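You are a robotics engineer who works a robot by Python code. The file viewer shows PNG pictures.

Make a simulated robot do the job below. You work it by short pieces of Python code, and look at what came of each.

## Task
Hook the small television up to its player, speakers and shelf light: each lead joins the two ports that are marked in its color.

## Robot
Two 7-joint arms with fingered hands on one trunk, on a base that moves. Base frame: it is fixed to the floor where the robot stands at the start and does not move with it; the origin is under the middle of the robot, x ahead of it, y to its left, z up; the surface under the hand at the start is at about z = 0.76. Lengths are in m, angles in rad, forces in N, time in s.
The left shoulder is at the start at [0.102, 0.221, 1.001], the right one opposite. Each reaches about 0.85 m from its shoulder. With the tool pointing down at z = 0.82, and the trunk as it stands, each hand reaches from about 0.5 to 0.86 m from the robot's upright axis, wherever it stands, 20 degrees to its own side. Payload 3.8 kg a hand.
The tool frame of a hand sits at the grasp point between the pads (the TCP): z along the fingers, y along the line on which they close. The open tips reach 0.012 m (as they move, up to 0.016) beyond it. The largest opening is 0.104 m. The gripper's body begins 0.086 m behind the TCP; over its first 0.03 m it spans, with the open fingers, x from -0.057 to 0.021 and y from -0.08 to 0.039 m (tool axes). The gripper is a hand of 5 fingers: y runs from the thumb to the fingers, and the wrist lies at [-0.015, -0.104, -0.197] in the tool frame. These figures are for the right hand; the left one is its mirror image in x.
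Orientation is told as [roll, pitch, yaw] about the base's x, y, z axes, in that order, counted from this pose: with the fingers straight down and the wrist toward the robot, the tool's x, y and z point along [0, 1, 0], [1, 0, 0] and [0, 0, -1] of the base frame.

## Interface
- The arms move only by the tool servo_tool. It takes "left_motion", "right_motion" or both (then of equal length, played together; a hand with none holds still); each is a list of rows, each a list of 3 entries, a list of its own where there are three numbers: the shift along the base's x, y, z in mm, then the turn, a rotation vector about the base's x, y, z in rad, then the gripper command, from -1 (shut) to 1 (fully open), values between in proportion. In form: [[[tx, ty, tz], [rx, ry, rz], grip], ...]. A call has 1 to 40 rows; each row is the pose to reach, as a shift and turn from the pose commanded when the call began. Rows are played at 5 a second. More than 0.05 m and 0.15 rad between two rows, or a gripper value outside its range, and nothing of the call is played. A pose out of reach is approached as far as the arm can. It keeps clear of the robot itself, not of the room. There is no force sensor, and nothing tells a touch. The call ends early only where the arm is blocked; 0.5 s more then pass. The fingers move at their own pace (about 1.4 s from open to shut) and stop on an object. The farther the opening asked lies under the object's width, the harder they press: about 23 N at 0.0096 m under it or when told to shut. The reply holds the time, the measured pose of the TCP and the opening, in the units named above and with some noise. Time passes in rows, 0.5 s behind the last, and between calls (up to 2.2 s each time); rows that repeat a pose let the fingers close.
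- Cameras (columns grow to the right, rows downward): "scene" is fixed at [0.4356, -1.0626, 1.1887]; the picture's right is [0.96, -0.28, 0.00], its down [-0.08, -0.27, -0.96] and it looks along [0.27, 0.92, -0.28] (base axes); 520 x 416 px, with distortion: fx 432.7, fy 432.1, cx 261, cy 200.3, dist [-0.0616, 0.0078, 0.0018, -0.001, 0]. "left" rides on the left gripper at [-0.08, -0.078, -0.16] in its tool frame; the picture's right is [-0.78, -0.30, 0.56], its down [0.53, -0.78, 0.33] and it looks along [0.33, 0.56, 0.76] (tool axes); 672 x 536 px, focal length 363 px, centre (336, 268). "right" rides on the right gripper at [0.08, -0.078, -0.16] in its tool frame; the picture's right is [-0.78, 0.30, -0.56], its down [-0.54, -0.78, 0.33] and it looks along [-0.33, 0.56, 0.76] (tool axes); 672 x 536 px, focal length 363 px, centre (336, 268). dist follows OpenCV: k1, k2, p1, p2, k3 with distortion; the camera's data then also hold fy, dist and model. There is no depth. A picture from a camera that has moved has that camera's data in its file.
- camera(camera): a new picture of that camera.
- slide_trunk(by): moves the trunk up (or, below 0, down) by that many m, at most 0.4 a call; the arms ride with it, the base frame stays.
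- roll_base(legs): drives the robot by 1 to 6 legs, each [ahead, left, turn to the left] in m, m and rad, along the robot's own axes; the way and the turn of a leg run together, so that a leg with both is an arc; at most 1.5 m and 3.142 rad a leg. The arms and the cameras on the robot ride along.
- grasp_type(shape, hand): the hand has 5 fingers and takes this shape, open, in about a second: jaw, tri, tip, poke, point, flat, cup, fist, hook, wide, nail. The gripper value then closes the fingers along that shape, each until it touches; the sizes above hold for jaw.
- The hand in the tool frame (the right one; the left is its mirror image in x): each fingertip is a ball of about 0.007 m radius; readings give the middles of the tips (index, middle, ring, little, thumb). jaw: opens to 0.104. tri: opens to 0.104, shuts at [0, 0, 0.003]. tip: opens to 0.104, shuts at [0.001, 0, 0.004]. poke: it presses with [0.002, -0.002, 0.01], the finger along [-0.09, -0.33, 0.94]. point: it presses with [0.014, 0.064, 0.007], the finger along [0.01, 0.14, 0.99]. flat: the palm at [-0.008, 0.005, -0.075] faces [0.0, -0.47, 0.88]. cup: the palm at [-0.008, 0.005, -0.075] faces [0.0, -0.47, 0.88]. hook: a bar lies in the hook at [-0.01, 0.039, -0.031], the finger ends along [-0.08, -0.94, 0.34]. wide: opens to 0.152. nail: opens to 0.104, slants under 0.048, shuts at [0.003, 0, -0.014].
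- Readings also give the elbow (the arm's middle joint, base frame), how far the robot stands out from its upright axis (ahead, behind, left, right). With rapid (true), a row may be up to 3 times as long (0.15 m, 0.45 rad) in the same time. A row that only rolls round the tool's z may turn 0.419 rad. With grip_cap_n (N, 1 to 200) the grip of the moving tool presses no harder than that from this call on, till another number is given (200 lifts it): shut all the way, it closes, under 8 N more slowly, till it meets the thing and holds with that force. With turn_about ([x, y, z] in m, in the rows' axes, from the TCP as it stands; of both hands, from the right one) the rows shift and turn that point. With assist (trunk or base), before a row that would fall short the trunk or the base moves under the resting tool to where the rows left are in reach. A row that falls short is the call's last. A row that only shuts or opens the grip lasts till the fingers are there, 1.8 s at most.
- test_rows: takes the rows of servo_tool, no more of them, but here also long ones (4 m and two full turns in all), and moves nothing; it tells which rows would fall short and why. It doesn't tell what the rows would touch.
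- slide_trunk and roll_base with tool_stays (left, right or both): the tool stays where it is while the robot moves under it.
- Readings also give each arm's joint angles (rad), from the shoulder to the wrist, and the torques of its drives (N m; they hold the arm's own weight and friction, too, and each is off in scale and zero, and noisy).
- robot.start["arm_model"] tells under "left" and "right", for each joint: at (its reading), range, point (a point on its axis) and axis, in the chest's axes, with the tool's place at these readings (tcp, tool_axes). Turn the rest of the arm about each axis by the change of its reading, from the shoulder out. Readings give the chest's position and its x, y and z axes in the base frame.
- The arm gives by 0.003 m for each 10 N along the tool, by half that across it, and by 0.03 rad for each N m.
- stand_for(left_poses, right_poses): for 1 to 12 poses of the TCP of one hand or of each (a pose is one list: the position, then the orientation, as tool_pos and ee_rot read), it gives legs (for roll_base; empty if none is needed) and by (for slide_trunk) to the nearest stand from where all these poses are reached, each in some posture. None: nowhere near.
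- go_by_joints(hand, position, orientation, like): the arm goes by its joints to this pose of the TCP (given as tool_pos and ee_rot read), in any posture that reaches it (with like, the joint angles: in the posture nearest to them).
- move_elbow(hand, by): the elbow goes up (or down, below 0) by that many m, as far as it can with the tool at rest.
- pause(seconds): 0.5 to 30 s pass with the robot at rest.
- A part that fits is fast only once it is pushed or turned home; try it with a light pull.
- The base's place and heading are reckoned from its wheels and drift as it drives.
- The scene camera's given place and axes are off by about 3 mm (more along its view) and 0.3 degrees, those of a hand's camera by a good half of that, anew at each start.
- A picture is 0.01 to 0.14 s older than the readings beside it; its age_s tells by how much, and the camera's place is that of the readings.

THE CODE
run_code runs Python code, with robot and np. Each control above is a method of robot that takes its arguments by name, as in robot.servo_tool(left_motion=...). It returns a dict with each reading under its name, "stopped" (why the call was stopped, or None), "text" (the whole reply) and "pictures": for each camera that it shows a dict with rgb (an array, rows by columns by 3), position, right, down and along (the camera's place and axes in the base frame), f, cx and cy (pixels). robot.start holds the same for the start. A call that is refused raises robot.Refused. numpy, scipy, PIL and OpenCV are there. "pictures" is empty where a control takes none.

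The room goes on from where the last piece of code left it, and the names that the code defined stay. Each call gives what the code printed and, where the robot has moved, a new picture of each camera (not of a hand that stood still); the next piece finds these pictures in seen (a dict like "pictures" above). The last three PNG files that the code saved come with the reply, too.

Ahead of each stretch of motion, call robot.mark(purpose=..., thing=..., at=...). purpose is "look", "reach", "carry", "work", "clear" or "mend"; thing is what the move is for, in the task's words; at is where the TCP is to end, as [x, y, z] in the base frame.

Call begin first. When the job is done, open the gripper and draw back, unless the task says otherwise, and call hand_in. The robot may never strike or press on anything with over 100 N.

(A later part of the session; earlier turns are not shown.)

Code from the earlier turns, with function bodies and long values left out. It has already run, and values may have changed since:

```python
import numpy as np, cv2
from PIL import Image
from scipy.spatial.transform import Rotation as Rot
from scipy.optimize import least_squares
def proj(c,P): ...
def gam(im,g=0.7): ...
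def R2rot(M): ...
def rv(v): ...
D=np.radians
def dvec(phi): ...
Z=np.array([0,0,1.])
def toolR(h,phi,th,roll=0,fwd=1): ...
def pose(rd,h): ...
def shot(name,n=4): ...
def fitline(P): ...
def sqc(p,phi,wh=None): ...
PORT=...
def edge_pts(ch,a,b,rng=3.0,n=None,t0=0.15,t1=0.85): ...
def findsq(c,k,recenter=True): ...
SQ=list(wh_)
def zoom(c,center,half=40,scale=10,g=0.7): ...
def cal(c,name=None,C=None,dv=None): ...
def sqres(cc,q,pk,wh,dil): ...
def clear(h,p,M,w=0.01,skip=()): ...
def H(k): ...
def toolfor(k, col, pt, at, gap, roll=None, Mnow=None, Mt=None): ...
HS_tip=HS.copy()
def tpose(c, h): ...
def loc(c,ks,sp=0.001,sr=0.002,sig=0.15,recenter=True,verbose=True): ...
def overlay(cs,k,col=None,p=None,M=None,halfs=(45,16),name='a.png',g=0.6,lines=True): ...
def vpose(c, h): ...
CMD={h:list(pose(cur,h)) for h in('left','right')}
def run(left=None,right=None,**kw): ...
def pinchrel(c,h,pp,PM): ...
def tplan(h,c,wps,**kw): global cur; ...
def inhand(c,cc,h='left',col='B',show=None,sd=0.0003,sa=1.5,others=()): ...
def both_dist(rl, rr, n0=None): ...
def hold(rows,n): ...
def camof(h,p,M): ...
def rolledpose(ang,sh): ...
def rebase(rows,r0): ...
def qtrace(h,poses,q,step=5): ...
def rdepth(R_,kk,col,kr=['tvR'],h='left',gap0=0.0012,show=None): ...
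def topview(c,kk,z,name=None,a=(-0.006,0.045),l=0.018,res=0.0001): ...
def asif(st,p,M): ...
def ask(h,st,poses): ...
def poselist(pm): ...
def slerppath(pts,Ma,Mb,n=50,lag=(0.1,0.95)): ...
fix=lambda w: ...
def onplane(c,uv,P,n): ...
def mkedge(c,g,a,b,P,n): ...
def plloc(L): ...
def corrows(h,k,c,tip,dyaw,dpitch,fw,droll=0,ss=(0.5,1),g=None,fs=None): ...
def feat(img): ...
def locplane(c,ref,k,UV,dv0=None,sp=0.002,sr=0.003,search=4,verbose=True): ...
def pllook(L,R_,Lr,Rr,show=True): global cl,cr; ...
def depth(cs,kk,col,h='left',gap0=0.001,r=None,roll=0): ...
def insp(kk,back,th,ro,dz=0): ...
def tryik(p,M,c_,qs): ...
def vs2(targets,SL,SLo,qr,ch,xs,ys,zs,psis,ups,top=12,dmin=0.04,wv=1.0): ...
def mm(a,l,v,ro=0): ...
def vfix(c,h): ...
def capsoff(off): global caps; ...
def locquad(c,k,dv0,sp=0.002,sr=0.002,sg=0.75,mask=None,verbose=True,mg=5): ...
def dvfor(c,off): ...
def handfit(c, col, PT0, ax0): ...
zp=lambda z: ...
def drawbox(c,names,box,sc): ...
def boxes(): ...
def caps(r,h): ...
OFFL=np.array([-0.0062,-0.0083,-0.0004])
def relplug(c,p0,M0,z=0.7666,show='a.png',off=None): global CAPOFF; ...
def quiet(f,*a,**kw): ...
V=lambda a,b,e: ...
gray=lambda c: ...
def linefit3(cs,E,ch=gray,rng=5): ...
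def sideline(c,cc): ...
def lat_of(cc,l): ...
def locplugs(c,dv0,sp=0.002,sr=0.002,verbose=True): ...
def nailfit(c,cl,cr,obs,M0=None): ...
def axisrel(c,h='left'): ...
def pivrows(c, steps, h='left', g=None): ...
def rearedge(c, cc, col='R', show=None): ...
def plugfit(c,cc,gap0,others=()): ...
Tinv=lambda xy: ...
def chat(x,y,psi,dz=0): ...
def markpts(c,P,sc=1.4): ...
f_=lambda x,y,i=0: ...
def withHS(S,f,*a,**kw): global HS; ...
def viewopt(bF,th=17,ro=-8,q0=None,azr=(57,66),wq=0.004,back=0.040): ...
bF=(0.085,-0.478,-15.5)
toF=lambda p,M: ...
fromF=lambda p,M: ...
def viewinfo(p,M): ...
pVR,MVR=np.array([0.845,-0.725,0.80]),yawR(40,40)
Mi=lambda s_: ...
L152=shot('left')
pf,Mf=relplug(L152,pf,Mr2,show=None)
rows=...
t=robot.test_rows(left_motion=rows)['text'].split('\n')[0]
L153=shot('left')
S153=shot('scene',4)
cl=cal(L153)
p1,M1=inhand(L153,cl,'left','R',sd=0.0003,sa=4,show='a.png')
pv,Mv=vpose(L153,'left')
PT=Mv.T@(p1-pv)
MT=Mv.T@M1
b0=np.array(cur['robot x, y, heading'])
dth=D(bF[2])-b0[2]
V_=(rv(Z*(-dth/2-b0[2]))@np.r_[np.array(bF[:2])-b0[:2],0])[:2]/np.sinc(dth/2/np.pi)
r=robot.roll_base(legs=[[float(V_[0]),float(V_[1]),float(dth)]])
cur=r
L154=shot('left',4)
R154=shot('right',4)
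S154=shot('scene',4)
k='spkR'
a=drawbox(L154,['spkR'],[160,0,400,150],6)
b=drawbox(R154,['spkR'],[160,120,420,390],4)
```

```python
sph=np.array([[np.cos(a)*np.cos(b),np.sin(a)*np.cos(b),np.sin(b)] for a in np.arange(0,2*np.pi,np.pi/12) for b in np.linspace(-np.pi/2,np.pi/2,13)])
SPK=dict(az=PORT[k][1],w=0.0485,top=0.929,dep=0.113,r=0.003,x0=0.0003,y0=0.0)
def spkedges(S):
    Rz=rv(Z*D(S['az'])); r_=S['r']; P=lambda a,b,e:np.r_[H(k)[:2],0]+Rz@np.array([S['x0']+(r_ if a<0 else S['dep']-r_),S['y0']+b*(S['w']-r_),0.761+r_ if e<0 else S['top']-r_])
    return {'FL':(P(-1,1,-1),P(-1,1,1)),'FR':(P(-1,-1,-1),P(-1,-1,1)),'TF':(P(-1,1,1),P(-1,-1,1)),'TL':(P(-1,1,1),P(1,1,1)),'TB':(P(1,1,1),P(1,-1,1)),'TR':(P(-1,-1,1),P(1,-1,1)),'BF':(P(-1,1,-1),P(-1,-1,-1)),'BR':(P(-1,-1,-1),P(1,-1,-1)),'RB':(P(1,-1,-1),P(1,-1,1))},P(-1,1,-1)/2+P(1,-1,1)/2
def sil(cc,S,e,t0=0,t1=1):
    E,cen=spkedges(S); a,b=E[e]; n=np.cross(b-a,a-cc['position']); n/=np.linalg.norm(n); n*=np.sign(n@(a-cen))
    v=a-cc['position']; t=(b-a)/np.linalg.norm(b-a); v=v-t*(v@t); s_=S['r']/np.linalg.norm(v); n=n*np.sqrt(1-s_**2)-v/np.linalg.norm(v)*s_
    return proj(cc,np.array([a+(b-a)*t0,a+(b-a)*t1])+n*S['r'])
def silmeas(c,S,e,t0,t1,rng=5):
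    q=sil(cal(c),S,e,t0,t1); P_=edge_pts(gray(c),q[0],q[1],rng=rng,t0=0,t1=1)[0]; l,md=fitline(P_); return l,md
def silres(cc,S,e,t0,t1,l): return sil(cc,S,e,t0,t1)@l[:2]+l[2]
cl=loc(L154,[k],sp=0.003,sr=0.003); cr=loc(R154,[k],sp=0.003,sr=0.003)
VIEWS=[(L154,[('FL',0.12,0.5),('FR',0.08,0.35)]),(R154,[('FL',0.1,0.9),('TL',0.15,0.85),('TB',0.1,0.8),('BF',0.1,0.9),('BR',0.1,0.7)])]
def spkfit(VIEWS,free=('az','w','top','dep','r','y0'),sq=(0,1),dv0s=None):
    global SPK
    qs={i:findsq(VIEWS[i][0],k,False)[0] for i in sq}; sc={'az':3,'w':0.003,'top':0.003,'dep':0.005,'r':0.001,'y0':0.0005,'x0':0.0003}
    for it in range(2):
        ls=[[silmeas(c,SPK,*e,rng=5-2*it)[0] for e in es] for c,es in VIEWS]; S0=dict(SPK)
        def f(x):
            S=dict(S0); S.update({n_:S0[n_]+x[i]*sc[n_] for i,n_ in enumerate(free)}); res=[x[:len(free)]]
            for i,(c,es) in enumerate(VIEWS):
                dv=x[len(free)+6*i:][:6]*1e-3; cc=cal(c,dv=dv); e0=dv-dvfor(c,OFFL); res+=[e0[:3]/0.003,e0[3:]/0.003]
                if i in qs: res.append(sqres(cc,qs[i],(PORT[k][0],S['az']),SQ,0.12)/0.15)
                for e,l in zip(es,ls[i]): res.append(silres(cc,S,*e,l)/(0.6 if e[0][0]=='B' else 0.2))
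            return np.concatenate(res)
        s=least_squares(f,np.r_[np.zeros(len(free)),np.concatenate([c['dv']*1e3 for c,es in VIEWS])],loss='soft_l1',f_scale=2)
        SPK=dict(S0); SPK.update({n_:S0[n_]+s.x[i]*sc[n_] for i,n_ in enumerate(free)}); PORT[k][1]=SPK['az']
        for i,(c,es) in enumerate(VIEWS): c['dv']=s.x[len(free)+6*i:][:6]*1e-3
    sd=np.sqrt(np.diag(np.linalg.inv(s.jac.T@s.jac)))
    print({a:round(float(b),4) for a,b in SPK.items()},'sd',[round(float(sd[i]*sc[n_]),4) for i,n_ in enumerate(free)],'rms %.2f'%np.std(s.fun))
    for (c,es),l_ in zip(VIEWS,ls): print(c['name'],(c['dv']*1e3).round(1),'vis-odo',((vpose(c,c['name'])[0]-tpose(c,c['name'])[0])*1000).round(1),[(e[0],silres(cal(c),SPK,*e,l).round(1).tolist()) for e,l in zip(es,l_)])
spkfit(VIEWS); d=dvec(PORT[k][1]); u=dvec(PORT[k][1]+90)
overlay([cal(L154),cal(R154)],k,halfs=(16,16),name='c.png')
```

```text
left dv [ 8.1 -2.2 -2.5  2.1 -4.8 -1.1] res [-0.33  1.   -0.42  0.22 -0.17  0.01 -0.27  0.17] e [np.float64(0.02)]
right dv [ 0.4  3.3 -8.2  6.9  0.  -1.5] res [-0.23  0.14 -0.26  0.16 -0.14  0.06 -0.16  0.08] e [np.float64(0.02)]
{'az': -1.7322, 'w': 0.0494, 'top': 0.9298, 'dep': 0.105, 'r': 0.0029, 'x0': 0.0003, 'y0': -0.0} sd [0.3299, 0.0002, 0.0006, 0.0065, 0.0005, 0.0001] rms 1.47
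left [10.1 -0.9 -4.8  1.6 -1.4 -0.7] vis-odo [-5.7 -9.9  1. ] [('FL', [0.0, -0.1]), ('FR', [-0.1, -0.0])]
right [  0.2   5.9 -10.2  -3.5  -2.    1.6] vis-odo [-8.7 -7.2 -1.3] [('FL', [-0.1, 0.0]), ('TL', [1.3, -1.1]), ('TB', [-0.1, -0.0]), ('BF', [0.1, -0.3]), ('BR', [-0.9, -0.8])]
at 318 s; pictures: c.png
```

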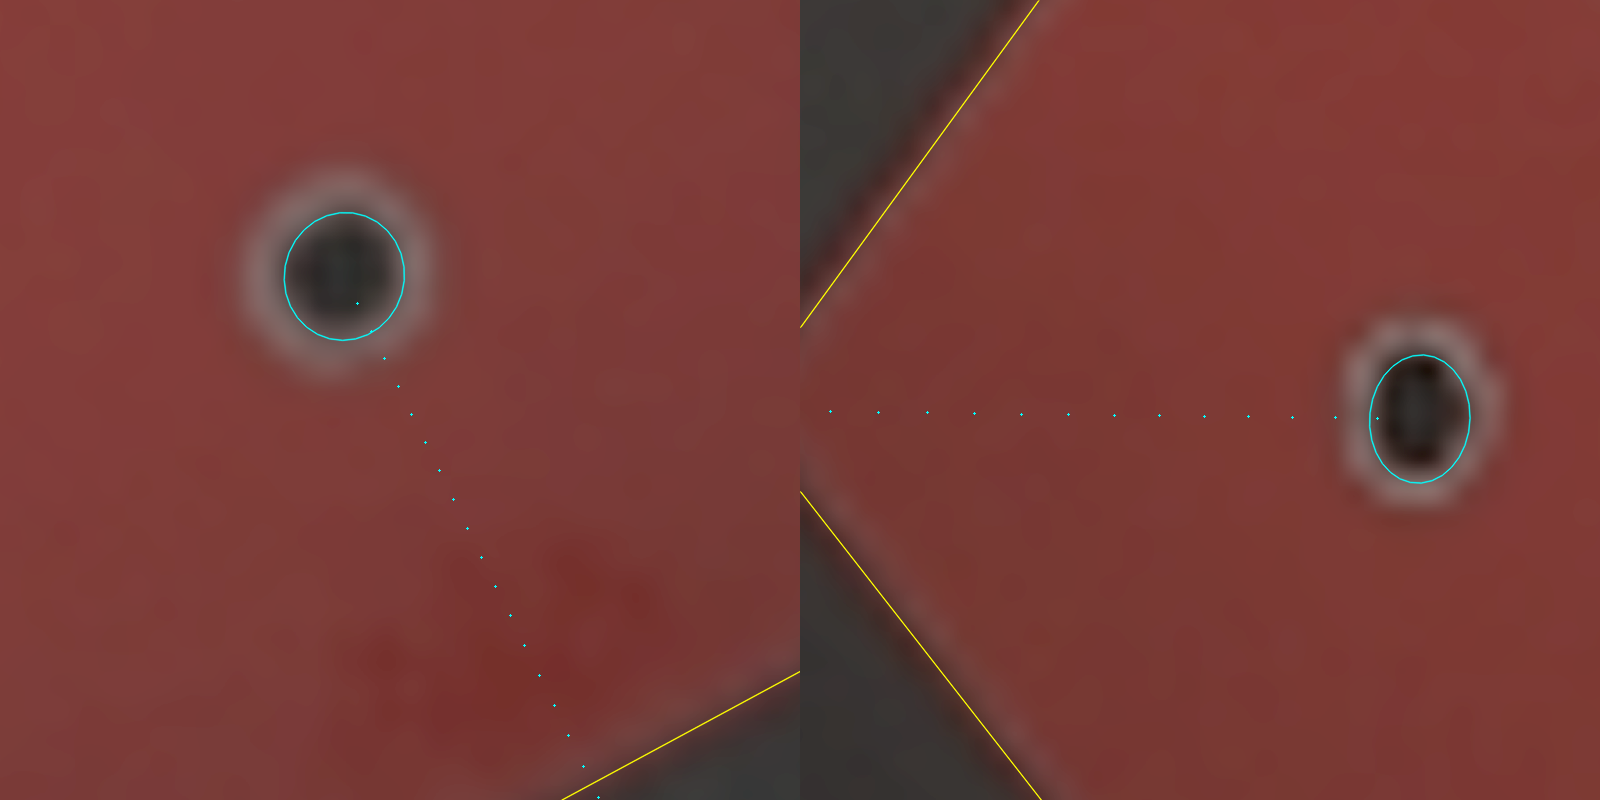

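```python
cl=cal(L154); CAPOFF=vpose(L154,'left')[0]-pose(cur,'left')[0]
p1,M1=inhand(L154,cl,'left','R',sd=0.0003,sa=3); pv,Mv=vpose(L154,'left'); PT=Mv.T@(p1-pv); MT=Mv.T@M1; print(PT*1000,MT[:,0])
pe,Me=toolfor(k,'R',PT,MT[:,0],0.009,Mnow=toolR('left',PORT[k][1],16.5,-8)); print(pe,R2rot(Me),camof('left',pe,Me)['position']-H(k))
fl=vfix(L154,'left'); fr=vfix(R154,'right'); Mi=lambda s_:rv(Rot.from_matrix(Me@Mv.T).as_rotvec()*s_)@Mv
rl=tplan('left',L154,[fl([0.655,-0.556,0.789],Mi(0.52),-1),fl(pe-0.035*d+[0,-0.002,0.001],Mi(0.95),-1),fl(pe,Me,-1)],vmax=0.022,wmax=0.12)
rr=tplan('right',R154,[fr([0.785,-0.712,0.835],MVR,-1),fr(pVR,MVR,-1)],n=10); rr=hold(rr,len(rl))
print(len(rl)); pvr,Mvr=vpose(R154,'right')
print([round(float(clear('left',pv+np.array(t)/1000,rv(w)@Mv,0.012)['spkR'][0]),3) for t,w,g in rl])
print([round(float(withHS(HS_tip,clear,'right',pvr+np.array(t)/1000,rv(w)@Mvr,0.01)['spkR'][0]),3) for t,w,g in rr])
both_dist(rl,rr); print(robot.test_rows(left_motion=rl,right_motion=rr)['text'].split('\n')[:-1])
```

```text
plug [ 0.5651 -0.5351  0.8011] az -92.6 el -0.4 roll -0.3 n [138] med res 0.05 px sd mm [0.06 0.1  0.09] deg [0.7 0.9 0.5] {}
in hand shift [ 0.01  0.05 -0.01] [0.  0.5 0.3]
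[-19.936   -3.281   -9.5319] [-0.957  -0.0029  0.2902]
[ 0.7708 -0.5591  0.7846] [-0.294   0.1396  1.5435] [-0.0112 -0.0514  0.1706]
17
[0.185, 0.177, 0.167, 0.157, 0.148, 0.139, 0.13, 0.121, 0.113, 0.106, 0.098, 0.091, 0.072, 0.052, 0.034, 0.023, 0.019]
[0.065, 0.07, 0.076, 0.082, 0.086, 0.089, 0.093, 0.095, 0.096, 0.096, 0.096, 0.096, 0.096, 0.096, 0.096, 0.096, 0.096]
arm distance [0.14 0.14 0.13 0.13 0.13 0.13 0.13 0.13 0.13 0.13 0.13 0.13 0.11 0.1  0.09 0.09 0.09]
end q [ 1.98  0.18 -1.78  1.03 -1.86  1.79 -0.39] [ 1.53  0.25 -0.98  0.62  2.22 -0.72 -1.35]
['every row is in reach', 'left fingertips at the last pose, as now bent (base frame): [[0.775, -0.539, 0.797], [0.753, -0.547, 0.833], [0.734, -0.549, 0.837], [0.722, -0.548, 0.838], [0.774, -0.562, 0.801]]']
at 318 s; pictures: scene
```

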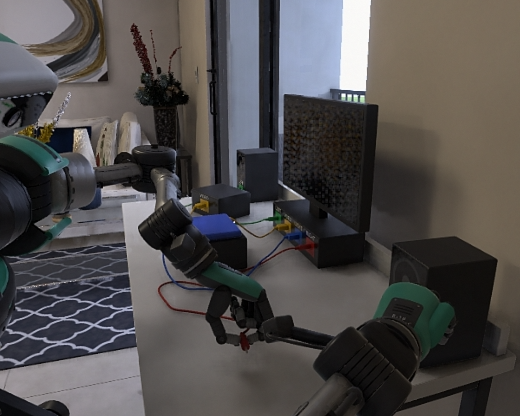

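```python
robot.mark(purpose='carry',thing="red lead's plug to the right speaker",at=[float(a) for a in pe])
r=run(left=rl,right=rr); print(cur['left_width'],cur['left_fingertips'],cur['right_elbow'])
L155=shot('left',4); R155=shot('right',6); S155=shot('scene',3)
L155['dv']=dvfor(L155,OFFL); R155['dv']=dvfor(R155,OFFL)
overlay([cal(L155),cal(R155)],k,halfs=(70,70),name='b.png')
Image.fromarray(zoom(S155,(290,300),130,5,0.7)[0]).save('a.png')
```

```text
t 321.7 stopped None
left [ 0.7763 -0.5511  0.7835] [-0.29   0.135  1.543] w 0.0069 q [ 1.96  0.17 -1.74  1.02 -1.9   1.8  -0.41] tau [16.67  0.25  6.17 -0.84 -0.69  0.41  0.08]
right [ 0.8517 -0.7181  0.799 ] [ 0.006 -0.693  0.693] w 0.0 q [ 1.5   0.22 -0.86  0.62  2.09 -0.75 -1.31] tau [18.81 -0.38  5.83  5.26  0.84  0.32 -0.12]
["left joints allow a turn about the tool's z of: [2.443, -0.698]", "right joints allow a turn about the tool's z of: [0.349, 0.0]"]
 meas-cmd [ 1.4 -0.3 -0.1  3.2  2.4 -1.8]
 meas-cmd [-1.  -0.8 -0.1  2.1  2.2  0. ]
0.0069 [[-0.0036, 0.0098, -0.0135], [0.0077, -0.0032, -0.054], [0.0248, -0.006, -0.0618], [0.0369, -0.0067, -0.0675], [-0.004, -0.0137, -0.0151]] [0.3764, -0.8299, 0.909]
at 322 s; pictures: scene, right, left, b.png, a.png
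```

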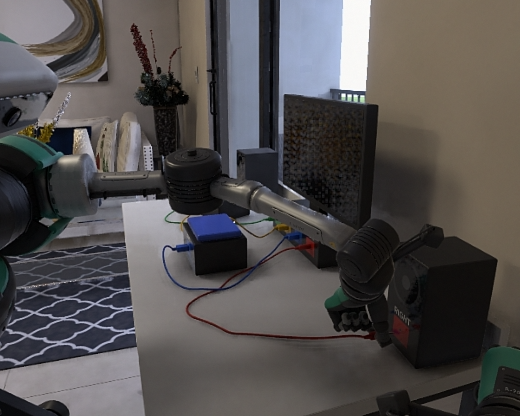

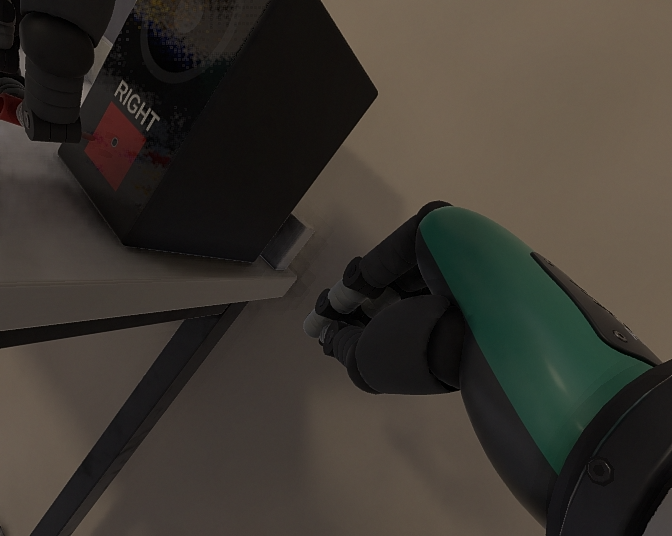

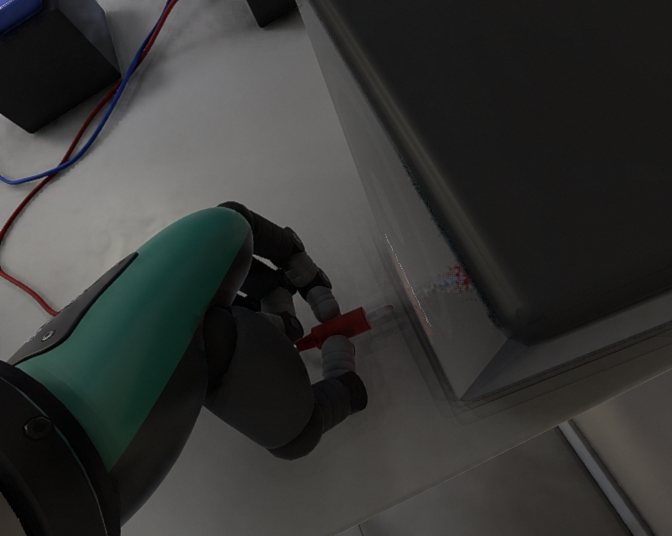

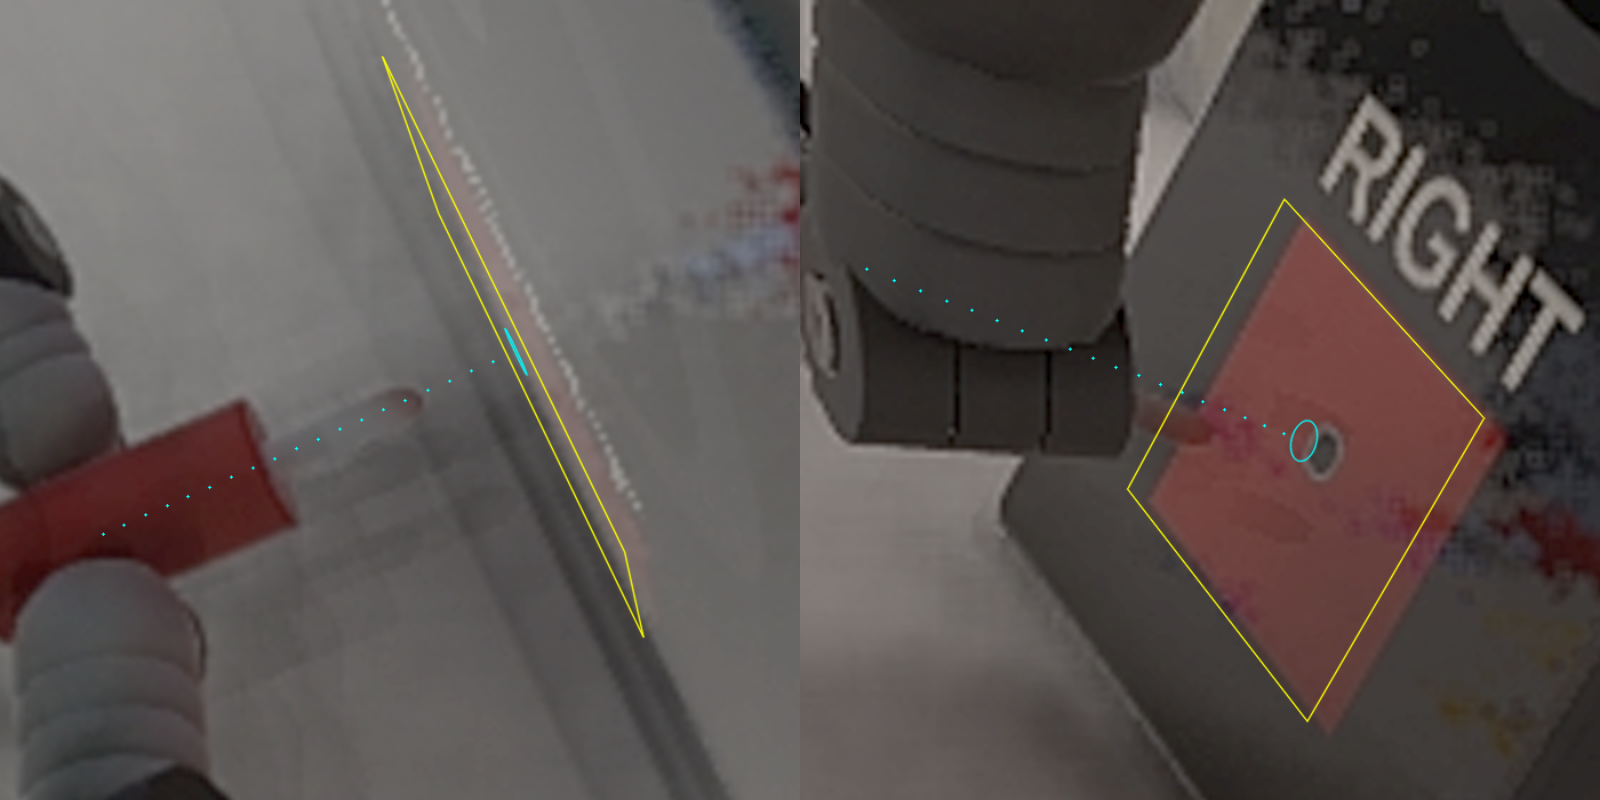

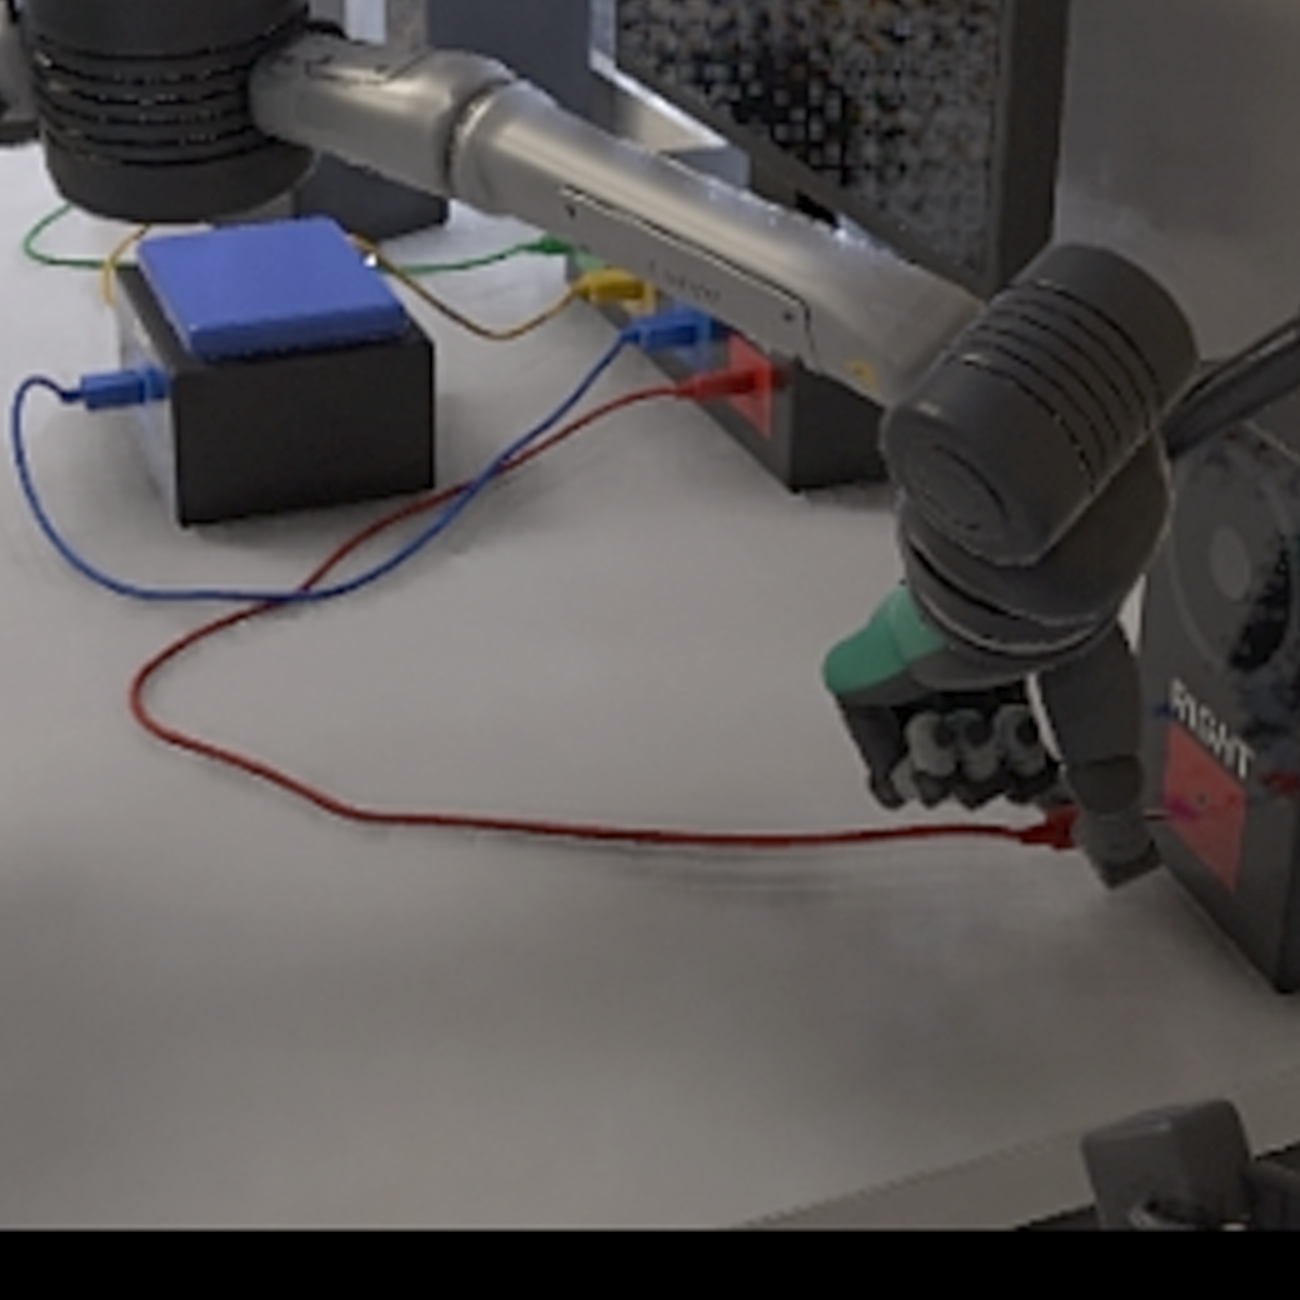

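```python
cr=locquad(R155,k,dvfor(R155,OFFL),sp=0.003,sr=0.003)
def drawspk(c,box,sc,g=0.55):
    cc=cal(c); im=cv2.resize(gam(c['rgb'],g)[box[1]:box[3],box[0]:box[2]],None,fx=sc,fy=sc,interpolation=cv2.INTER_CUBIC).copy(); tr=lambda q:np.round(((q-box[:2]+0.5)*sc-0.5)*16).astype(np.int32)
    for e in spkedges(SPK)[0]:
        for t0 in np.arange(0,1,0.05):
            q=sil(cc,SPK,e,t0,t0+0.015); 
            if np.abs(q).max()<3000: cv2.polylines(im,[tr(q)],False,(0,255,255),1,cv2.LINE_AA,4)
    cv2.polylines(im,[tr(proj(cc,sqc(*PORT[k])))],True,(255,255,0),1,cv2.LINE_AA,4)
    return im
Image.fromarray(drawspk(L155,[270,0,672,430],4)).save('a.png'); Image.fromarray(drawspk(R155,[0,0,400,300],4)).save('b.png')
```

```text
right dv [  1.4   4.5 -13.    1.2  -7.6   1.6] shift (4, 3) rms/amp 0.12 vis-odo [-10.6  -9.4   1.2]
at 322 s; pictures: a.png, b.png
```

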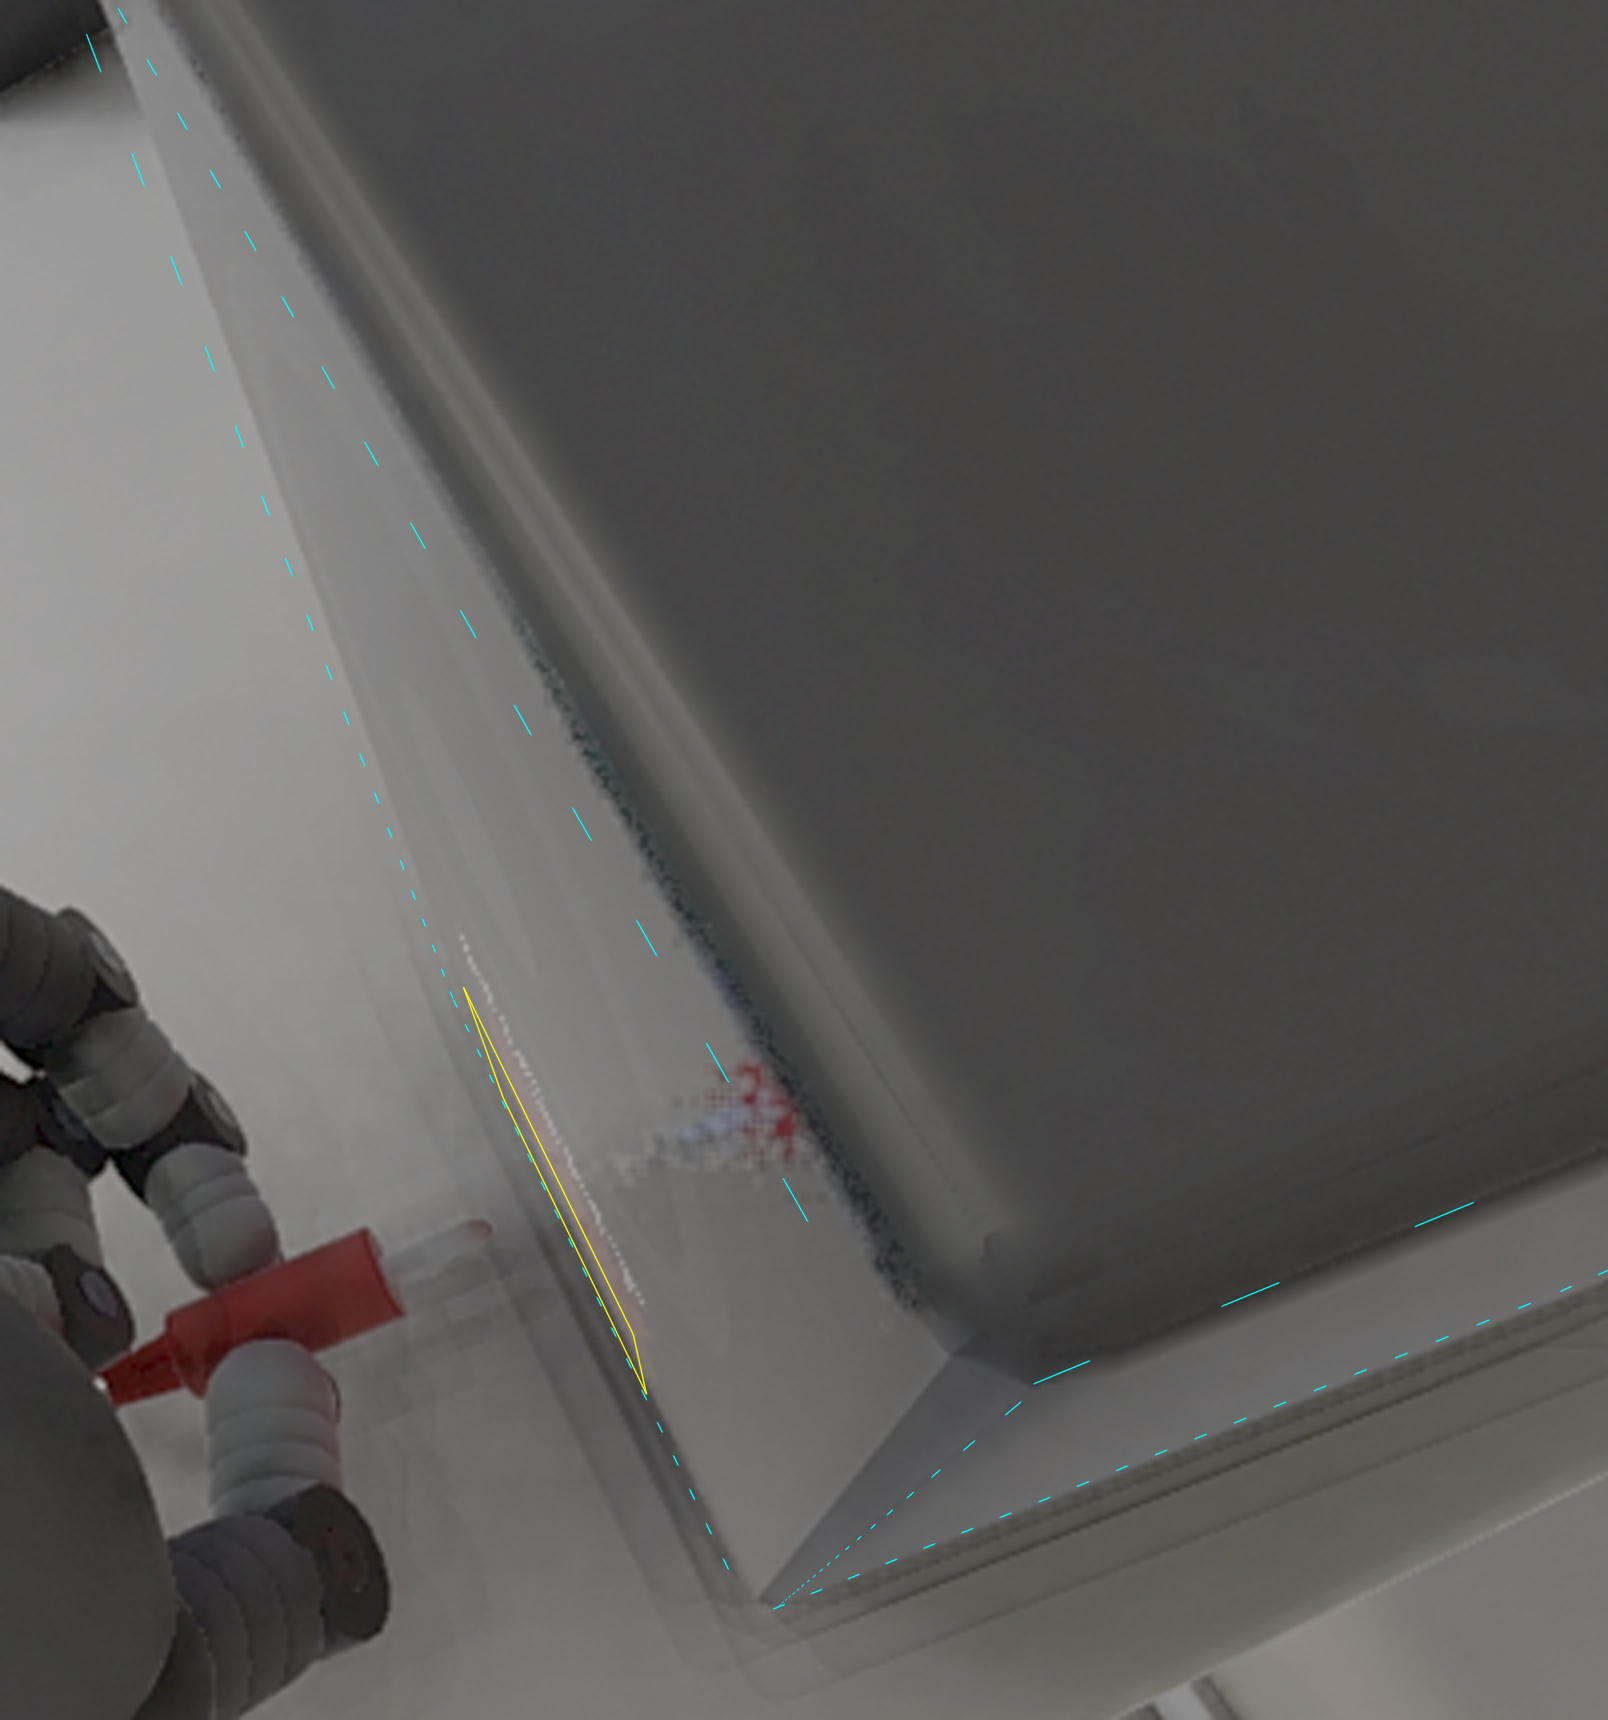

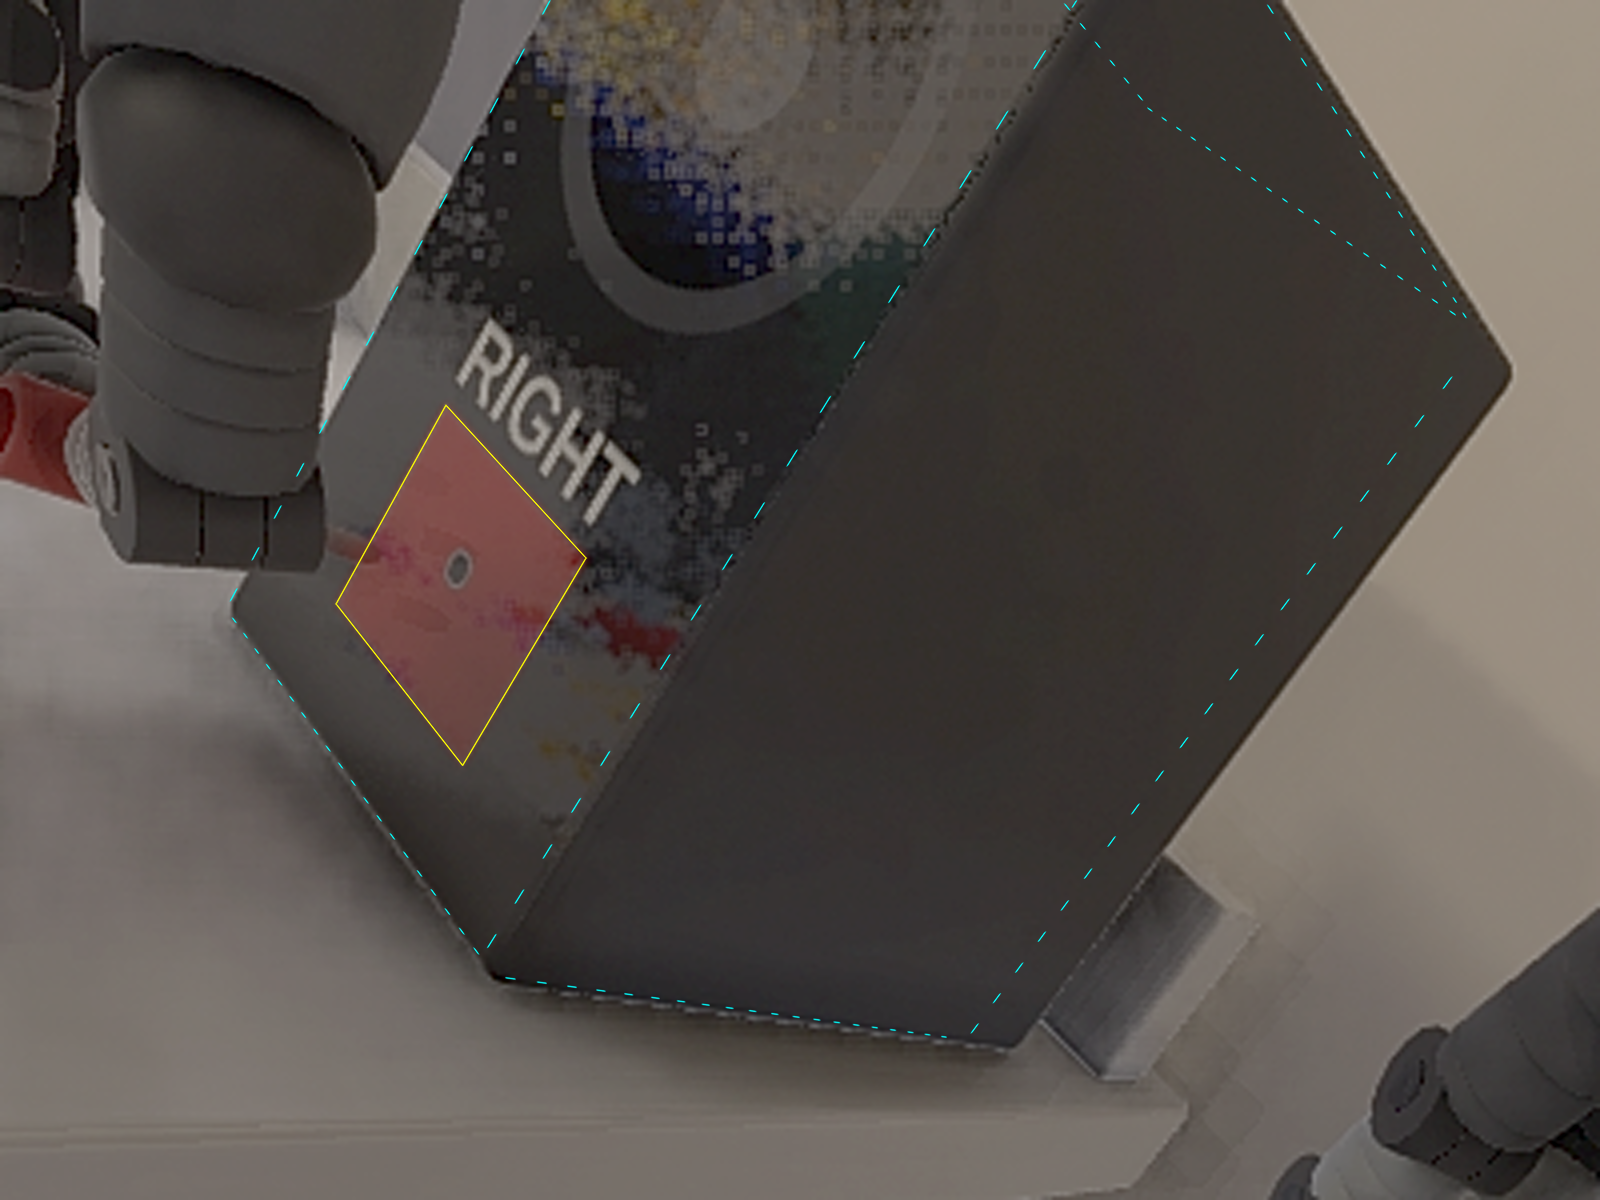

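```python
SPK.update(dep=0.114,r=0.0025)
def spkline(S,e):
    # e: two face letters; the line bounds the flat part of the first face, toward the second
    Rz=rv(Z*D(S['az'])); c_=S['r']; lo=np.array([S['x0'],S['y0']-S['w'],0.761]); hi=np.array([S['x0']+S['dep'],S['y0']+S['w'],S['top']])
    F={'F':(0,0),'K':(0,1),'R':(1,0),'L':(1,1),'B':(2,0),'T':(2,1)}; (a,sa),(b,sb)=F[e[0]],F[e[1]]; t=3-a-b; P=np.zeros((2,3))
    P[:,a]=hi[a] if sa else lo[a]; P[:,b]=hi[b]-c_ if sb else lo[b]+c_; P[:,t]=lo[t]+c_,hi[t]-c_
    return np.r_[H(k)[:2],0]+P@Rz.T
def sil(cc,S,e,t0=0,t1=1):
    a,b=spkline(S,e); return proj(cc,np.array([a+(b-a)*t0,a+(b-a)*t1]))
ALLE='FL LF FR RF FT TF FB RT TR RB RK KR LT TL TK KT'.split()
def drawspk(c,box,sc,g=0.55):
    cc=cal(c); im=cv2.resize(gam(c['rgb'],g)[box[1]:box[3],box[0]:box[2]],None,fx=sc,fy=sc,interpolation=cv2.INTER_CUBIC).copy(); tr=lambda q:np.round(((q-box[:2]+0.5)*sc-0.5)*16).astype(np.int32)
    for e in ALLE:
        for t0 in np.arange(0,1,0.05):
            q=sil(cc,SPK,e,t0,t0+0.012)
            if np.abs(q).max()<3000: cv2.polylines(im,[tr(q)],False,(0,255,255),1,cv2.LINE_AA,4)
    cv2.polylines(im,[tr(proj(cc,sqc(*PORT[k])))],True,(255,255,0),1,cv2.LINE_AA,4)
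    return im
fa=lambda x,y:(np.array([x,y])+0.5)/4-0.5+[270,0]
def lin(p,q): l=np.cross(np.r_[p,1],np.r_[q,1]); return l/np.linalg.norm(l[:2])
man={'FL':(lin(fa(100,0),fa(420,870)),0.2,0.8),'FT':(lin(fa(160,0),fa(950,1355)),0.05,0.8),'FR':(lin(fa(950,1355),fa(760,1600)),0.1,0.95),'RT':(lin(fa(1030,1385),fa(1600,1152)),0.02,0.12),'RB':(lin(fa(780,1603),fa(1600,1272)),0.05,0.7)}
dv0=dvfor(L155,OFFL)
s=least_squares(lambda x:np.r_[np.concatenate([silres(cal(L155,dv=x),SPK,e,t0,t1,l)/1.0 for e,(l,t0,t1) in man.items()]),(x-dv0)[:3]/0.003,(x-dv0)[3:]/0.003],dv0,x_scale=1e-3); L155['dv']=s.x; print((s.x*1e3).round(1),s.fun.round(1))
for e in ALLE: print(e,[sil(cal(c),SPK,e).round().tolist() for c in(L155,R155)])
Image.fromarray(drawspk(L155,[270,0,672,430],4)).save('a.png')
```

```text
[-5.8  9.3 -6.2 -1.4 -0.6 -3.2] [-0.5 -1.9 -2.3  1.9  1.3  4.3  1.9  1.2  0.9  0.3 -1.1 -0.1 -1.1 -0.5 -0.2 -1.1]
FL [[[387.0, 250.0], [283.0, -42.0]], [[57.0, 151.0], [186.0, -91.0]]]
LF [[[389.0, 245.0], [289.0, -52.0]], [[60.0, 150.0], [187.0, -88.0]]]
FR [[[460.0, 398.0], [506.0, 331.0]], [[122.0, 239.0], [290.0, -31.0]]]
RF [[[467.0, 401.0], [540.0, 343.0]], [[128.0, 243.0], [296.0, -24.0]]]
FT [[[506.0, 331.0], [283.0, -42.0]], [[290.0, -31.0], [186.0, -91.0]]]
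TF [[[532.0, 317.0], [288.0, -60.0]], [[296.0, -31.0], [191.0, -91.0]]]
FB [[[460.0, 398.0], [387.0, 250.0]], [[122.0, 239.0], [57.0, 151.0]]]
RT [[[540.0, 343.0], [1854.0, -204.0]], [[296.0, -24.0], [372.0, 92.0]]]
TR [[[532.0, 317.0], [1895.0, -262.0]], [[296.0, -31.0], [372.0, 88.0]]]
RB [[[467.0, 401.0], [679.0, 314.0]], [[128.0, 243.0], [248.0, 259.0]]]
RK [[[679.0, 314.0], [1854.0, -204.0]], [[248.0, 259.0], [372.0, 92.0]]]
KR [[[680.0, 307.0], [1828.0, -229.0]], [[249.0, 258.0], [371.0, 92.0]]]
LT [[[289.0, -52.0], [773.0, -330.0]], [[187.0, -88.0], [289.0, 36.0]]]
TL [[[288.0, -60.0], [795.0, -353.0]], [[191.0, -91.0], [293.0, 34.0]]]
TK [[[1895.0, -262.0], [795.0, -353.0]], [[372.0, 88.0], [293.0, 34.0]]]
KT [[[1828.0, -229.0], [797.0, -337.0]], [[371.0, 92.0], [292.0, 39.0]]]
at 322 s; pictures: a.png
```

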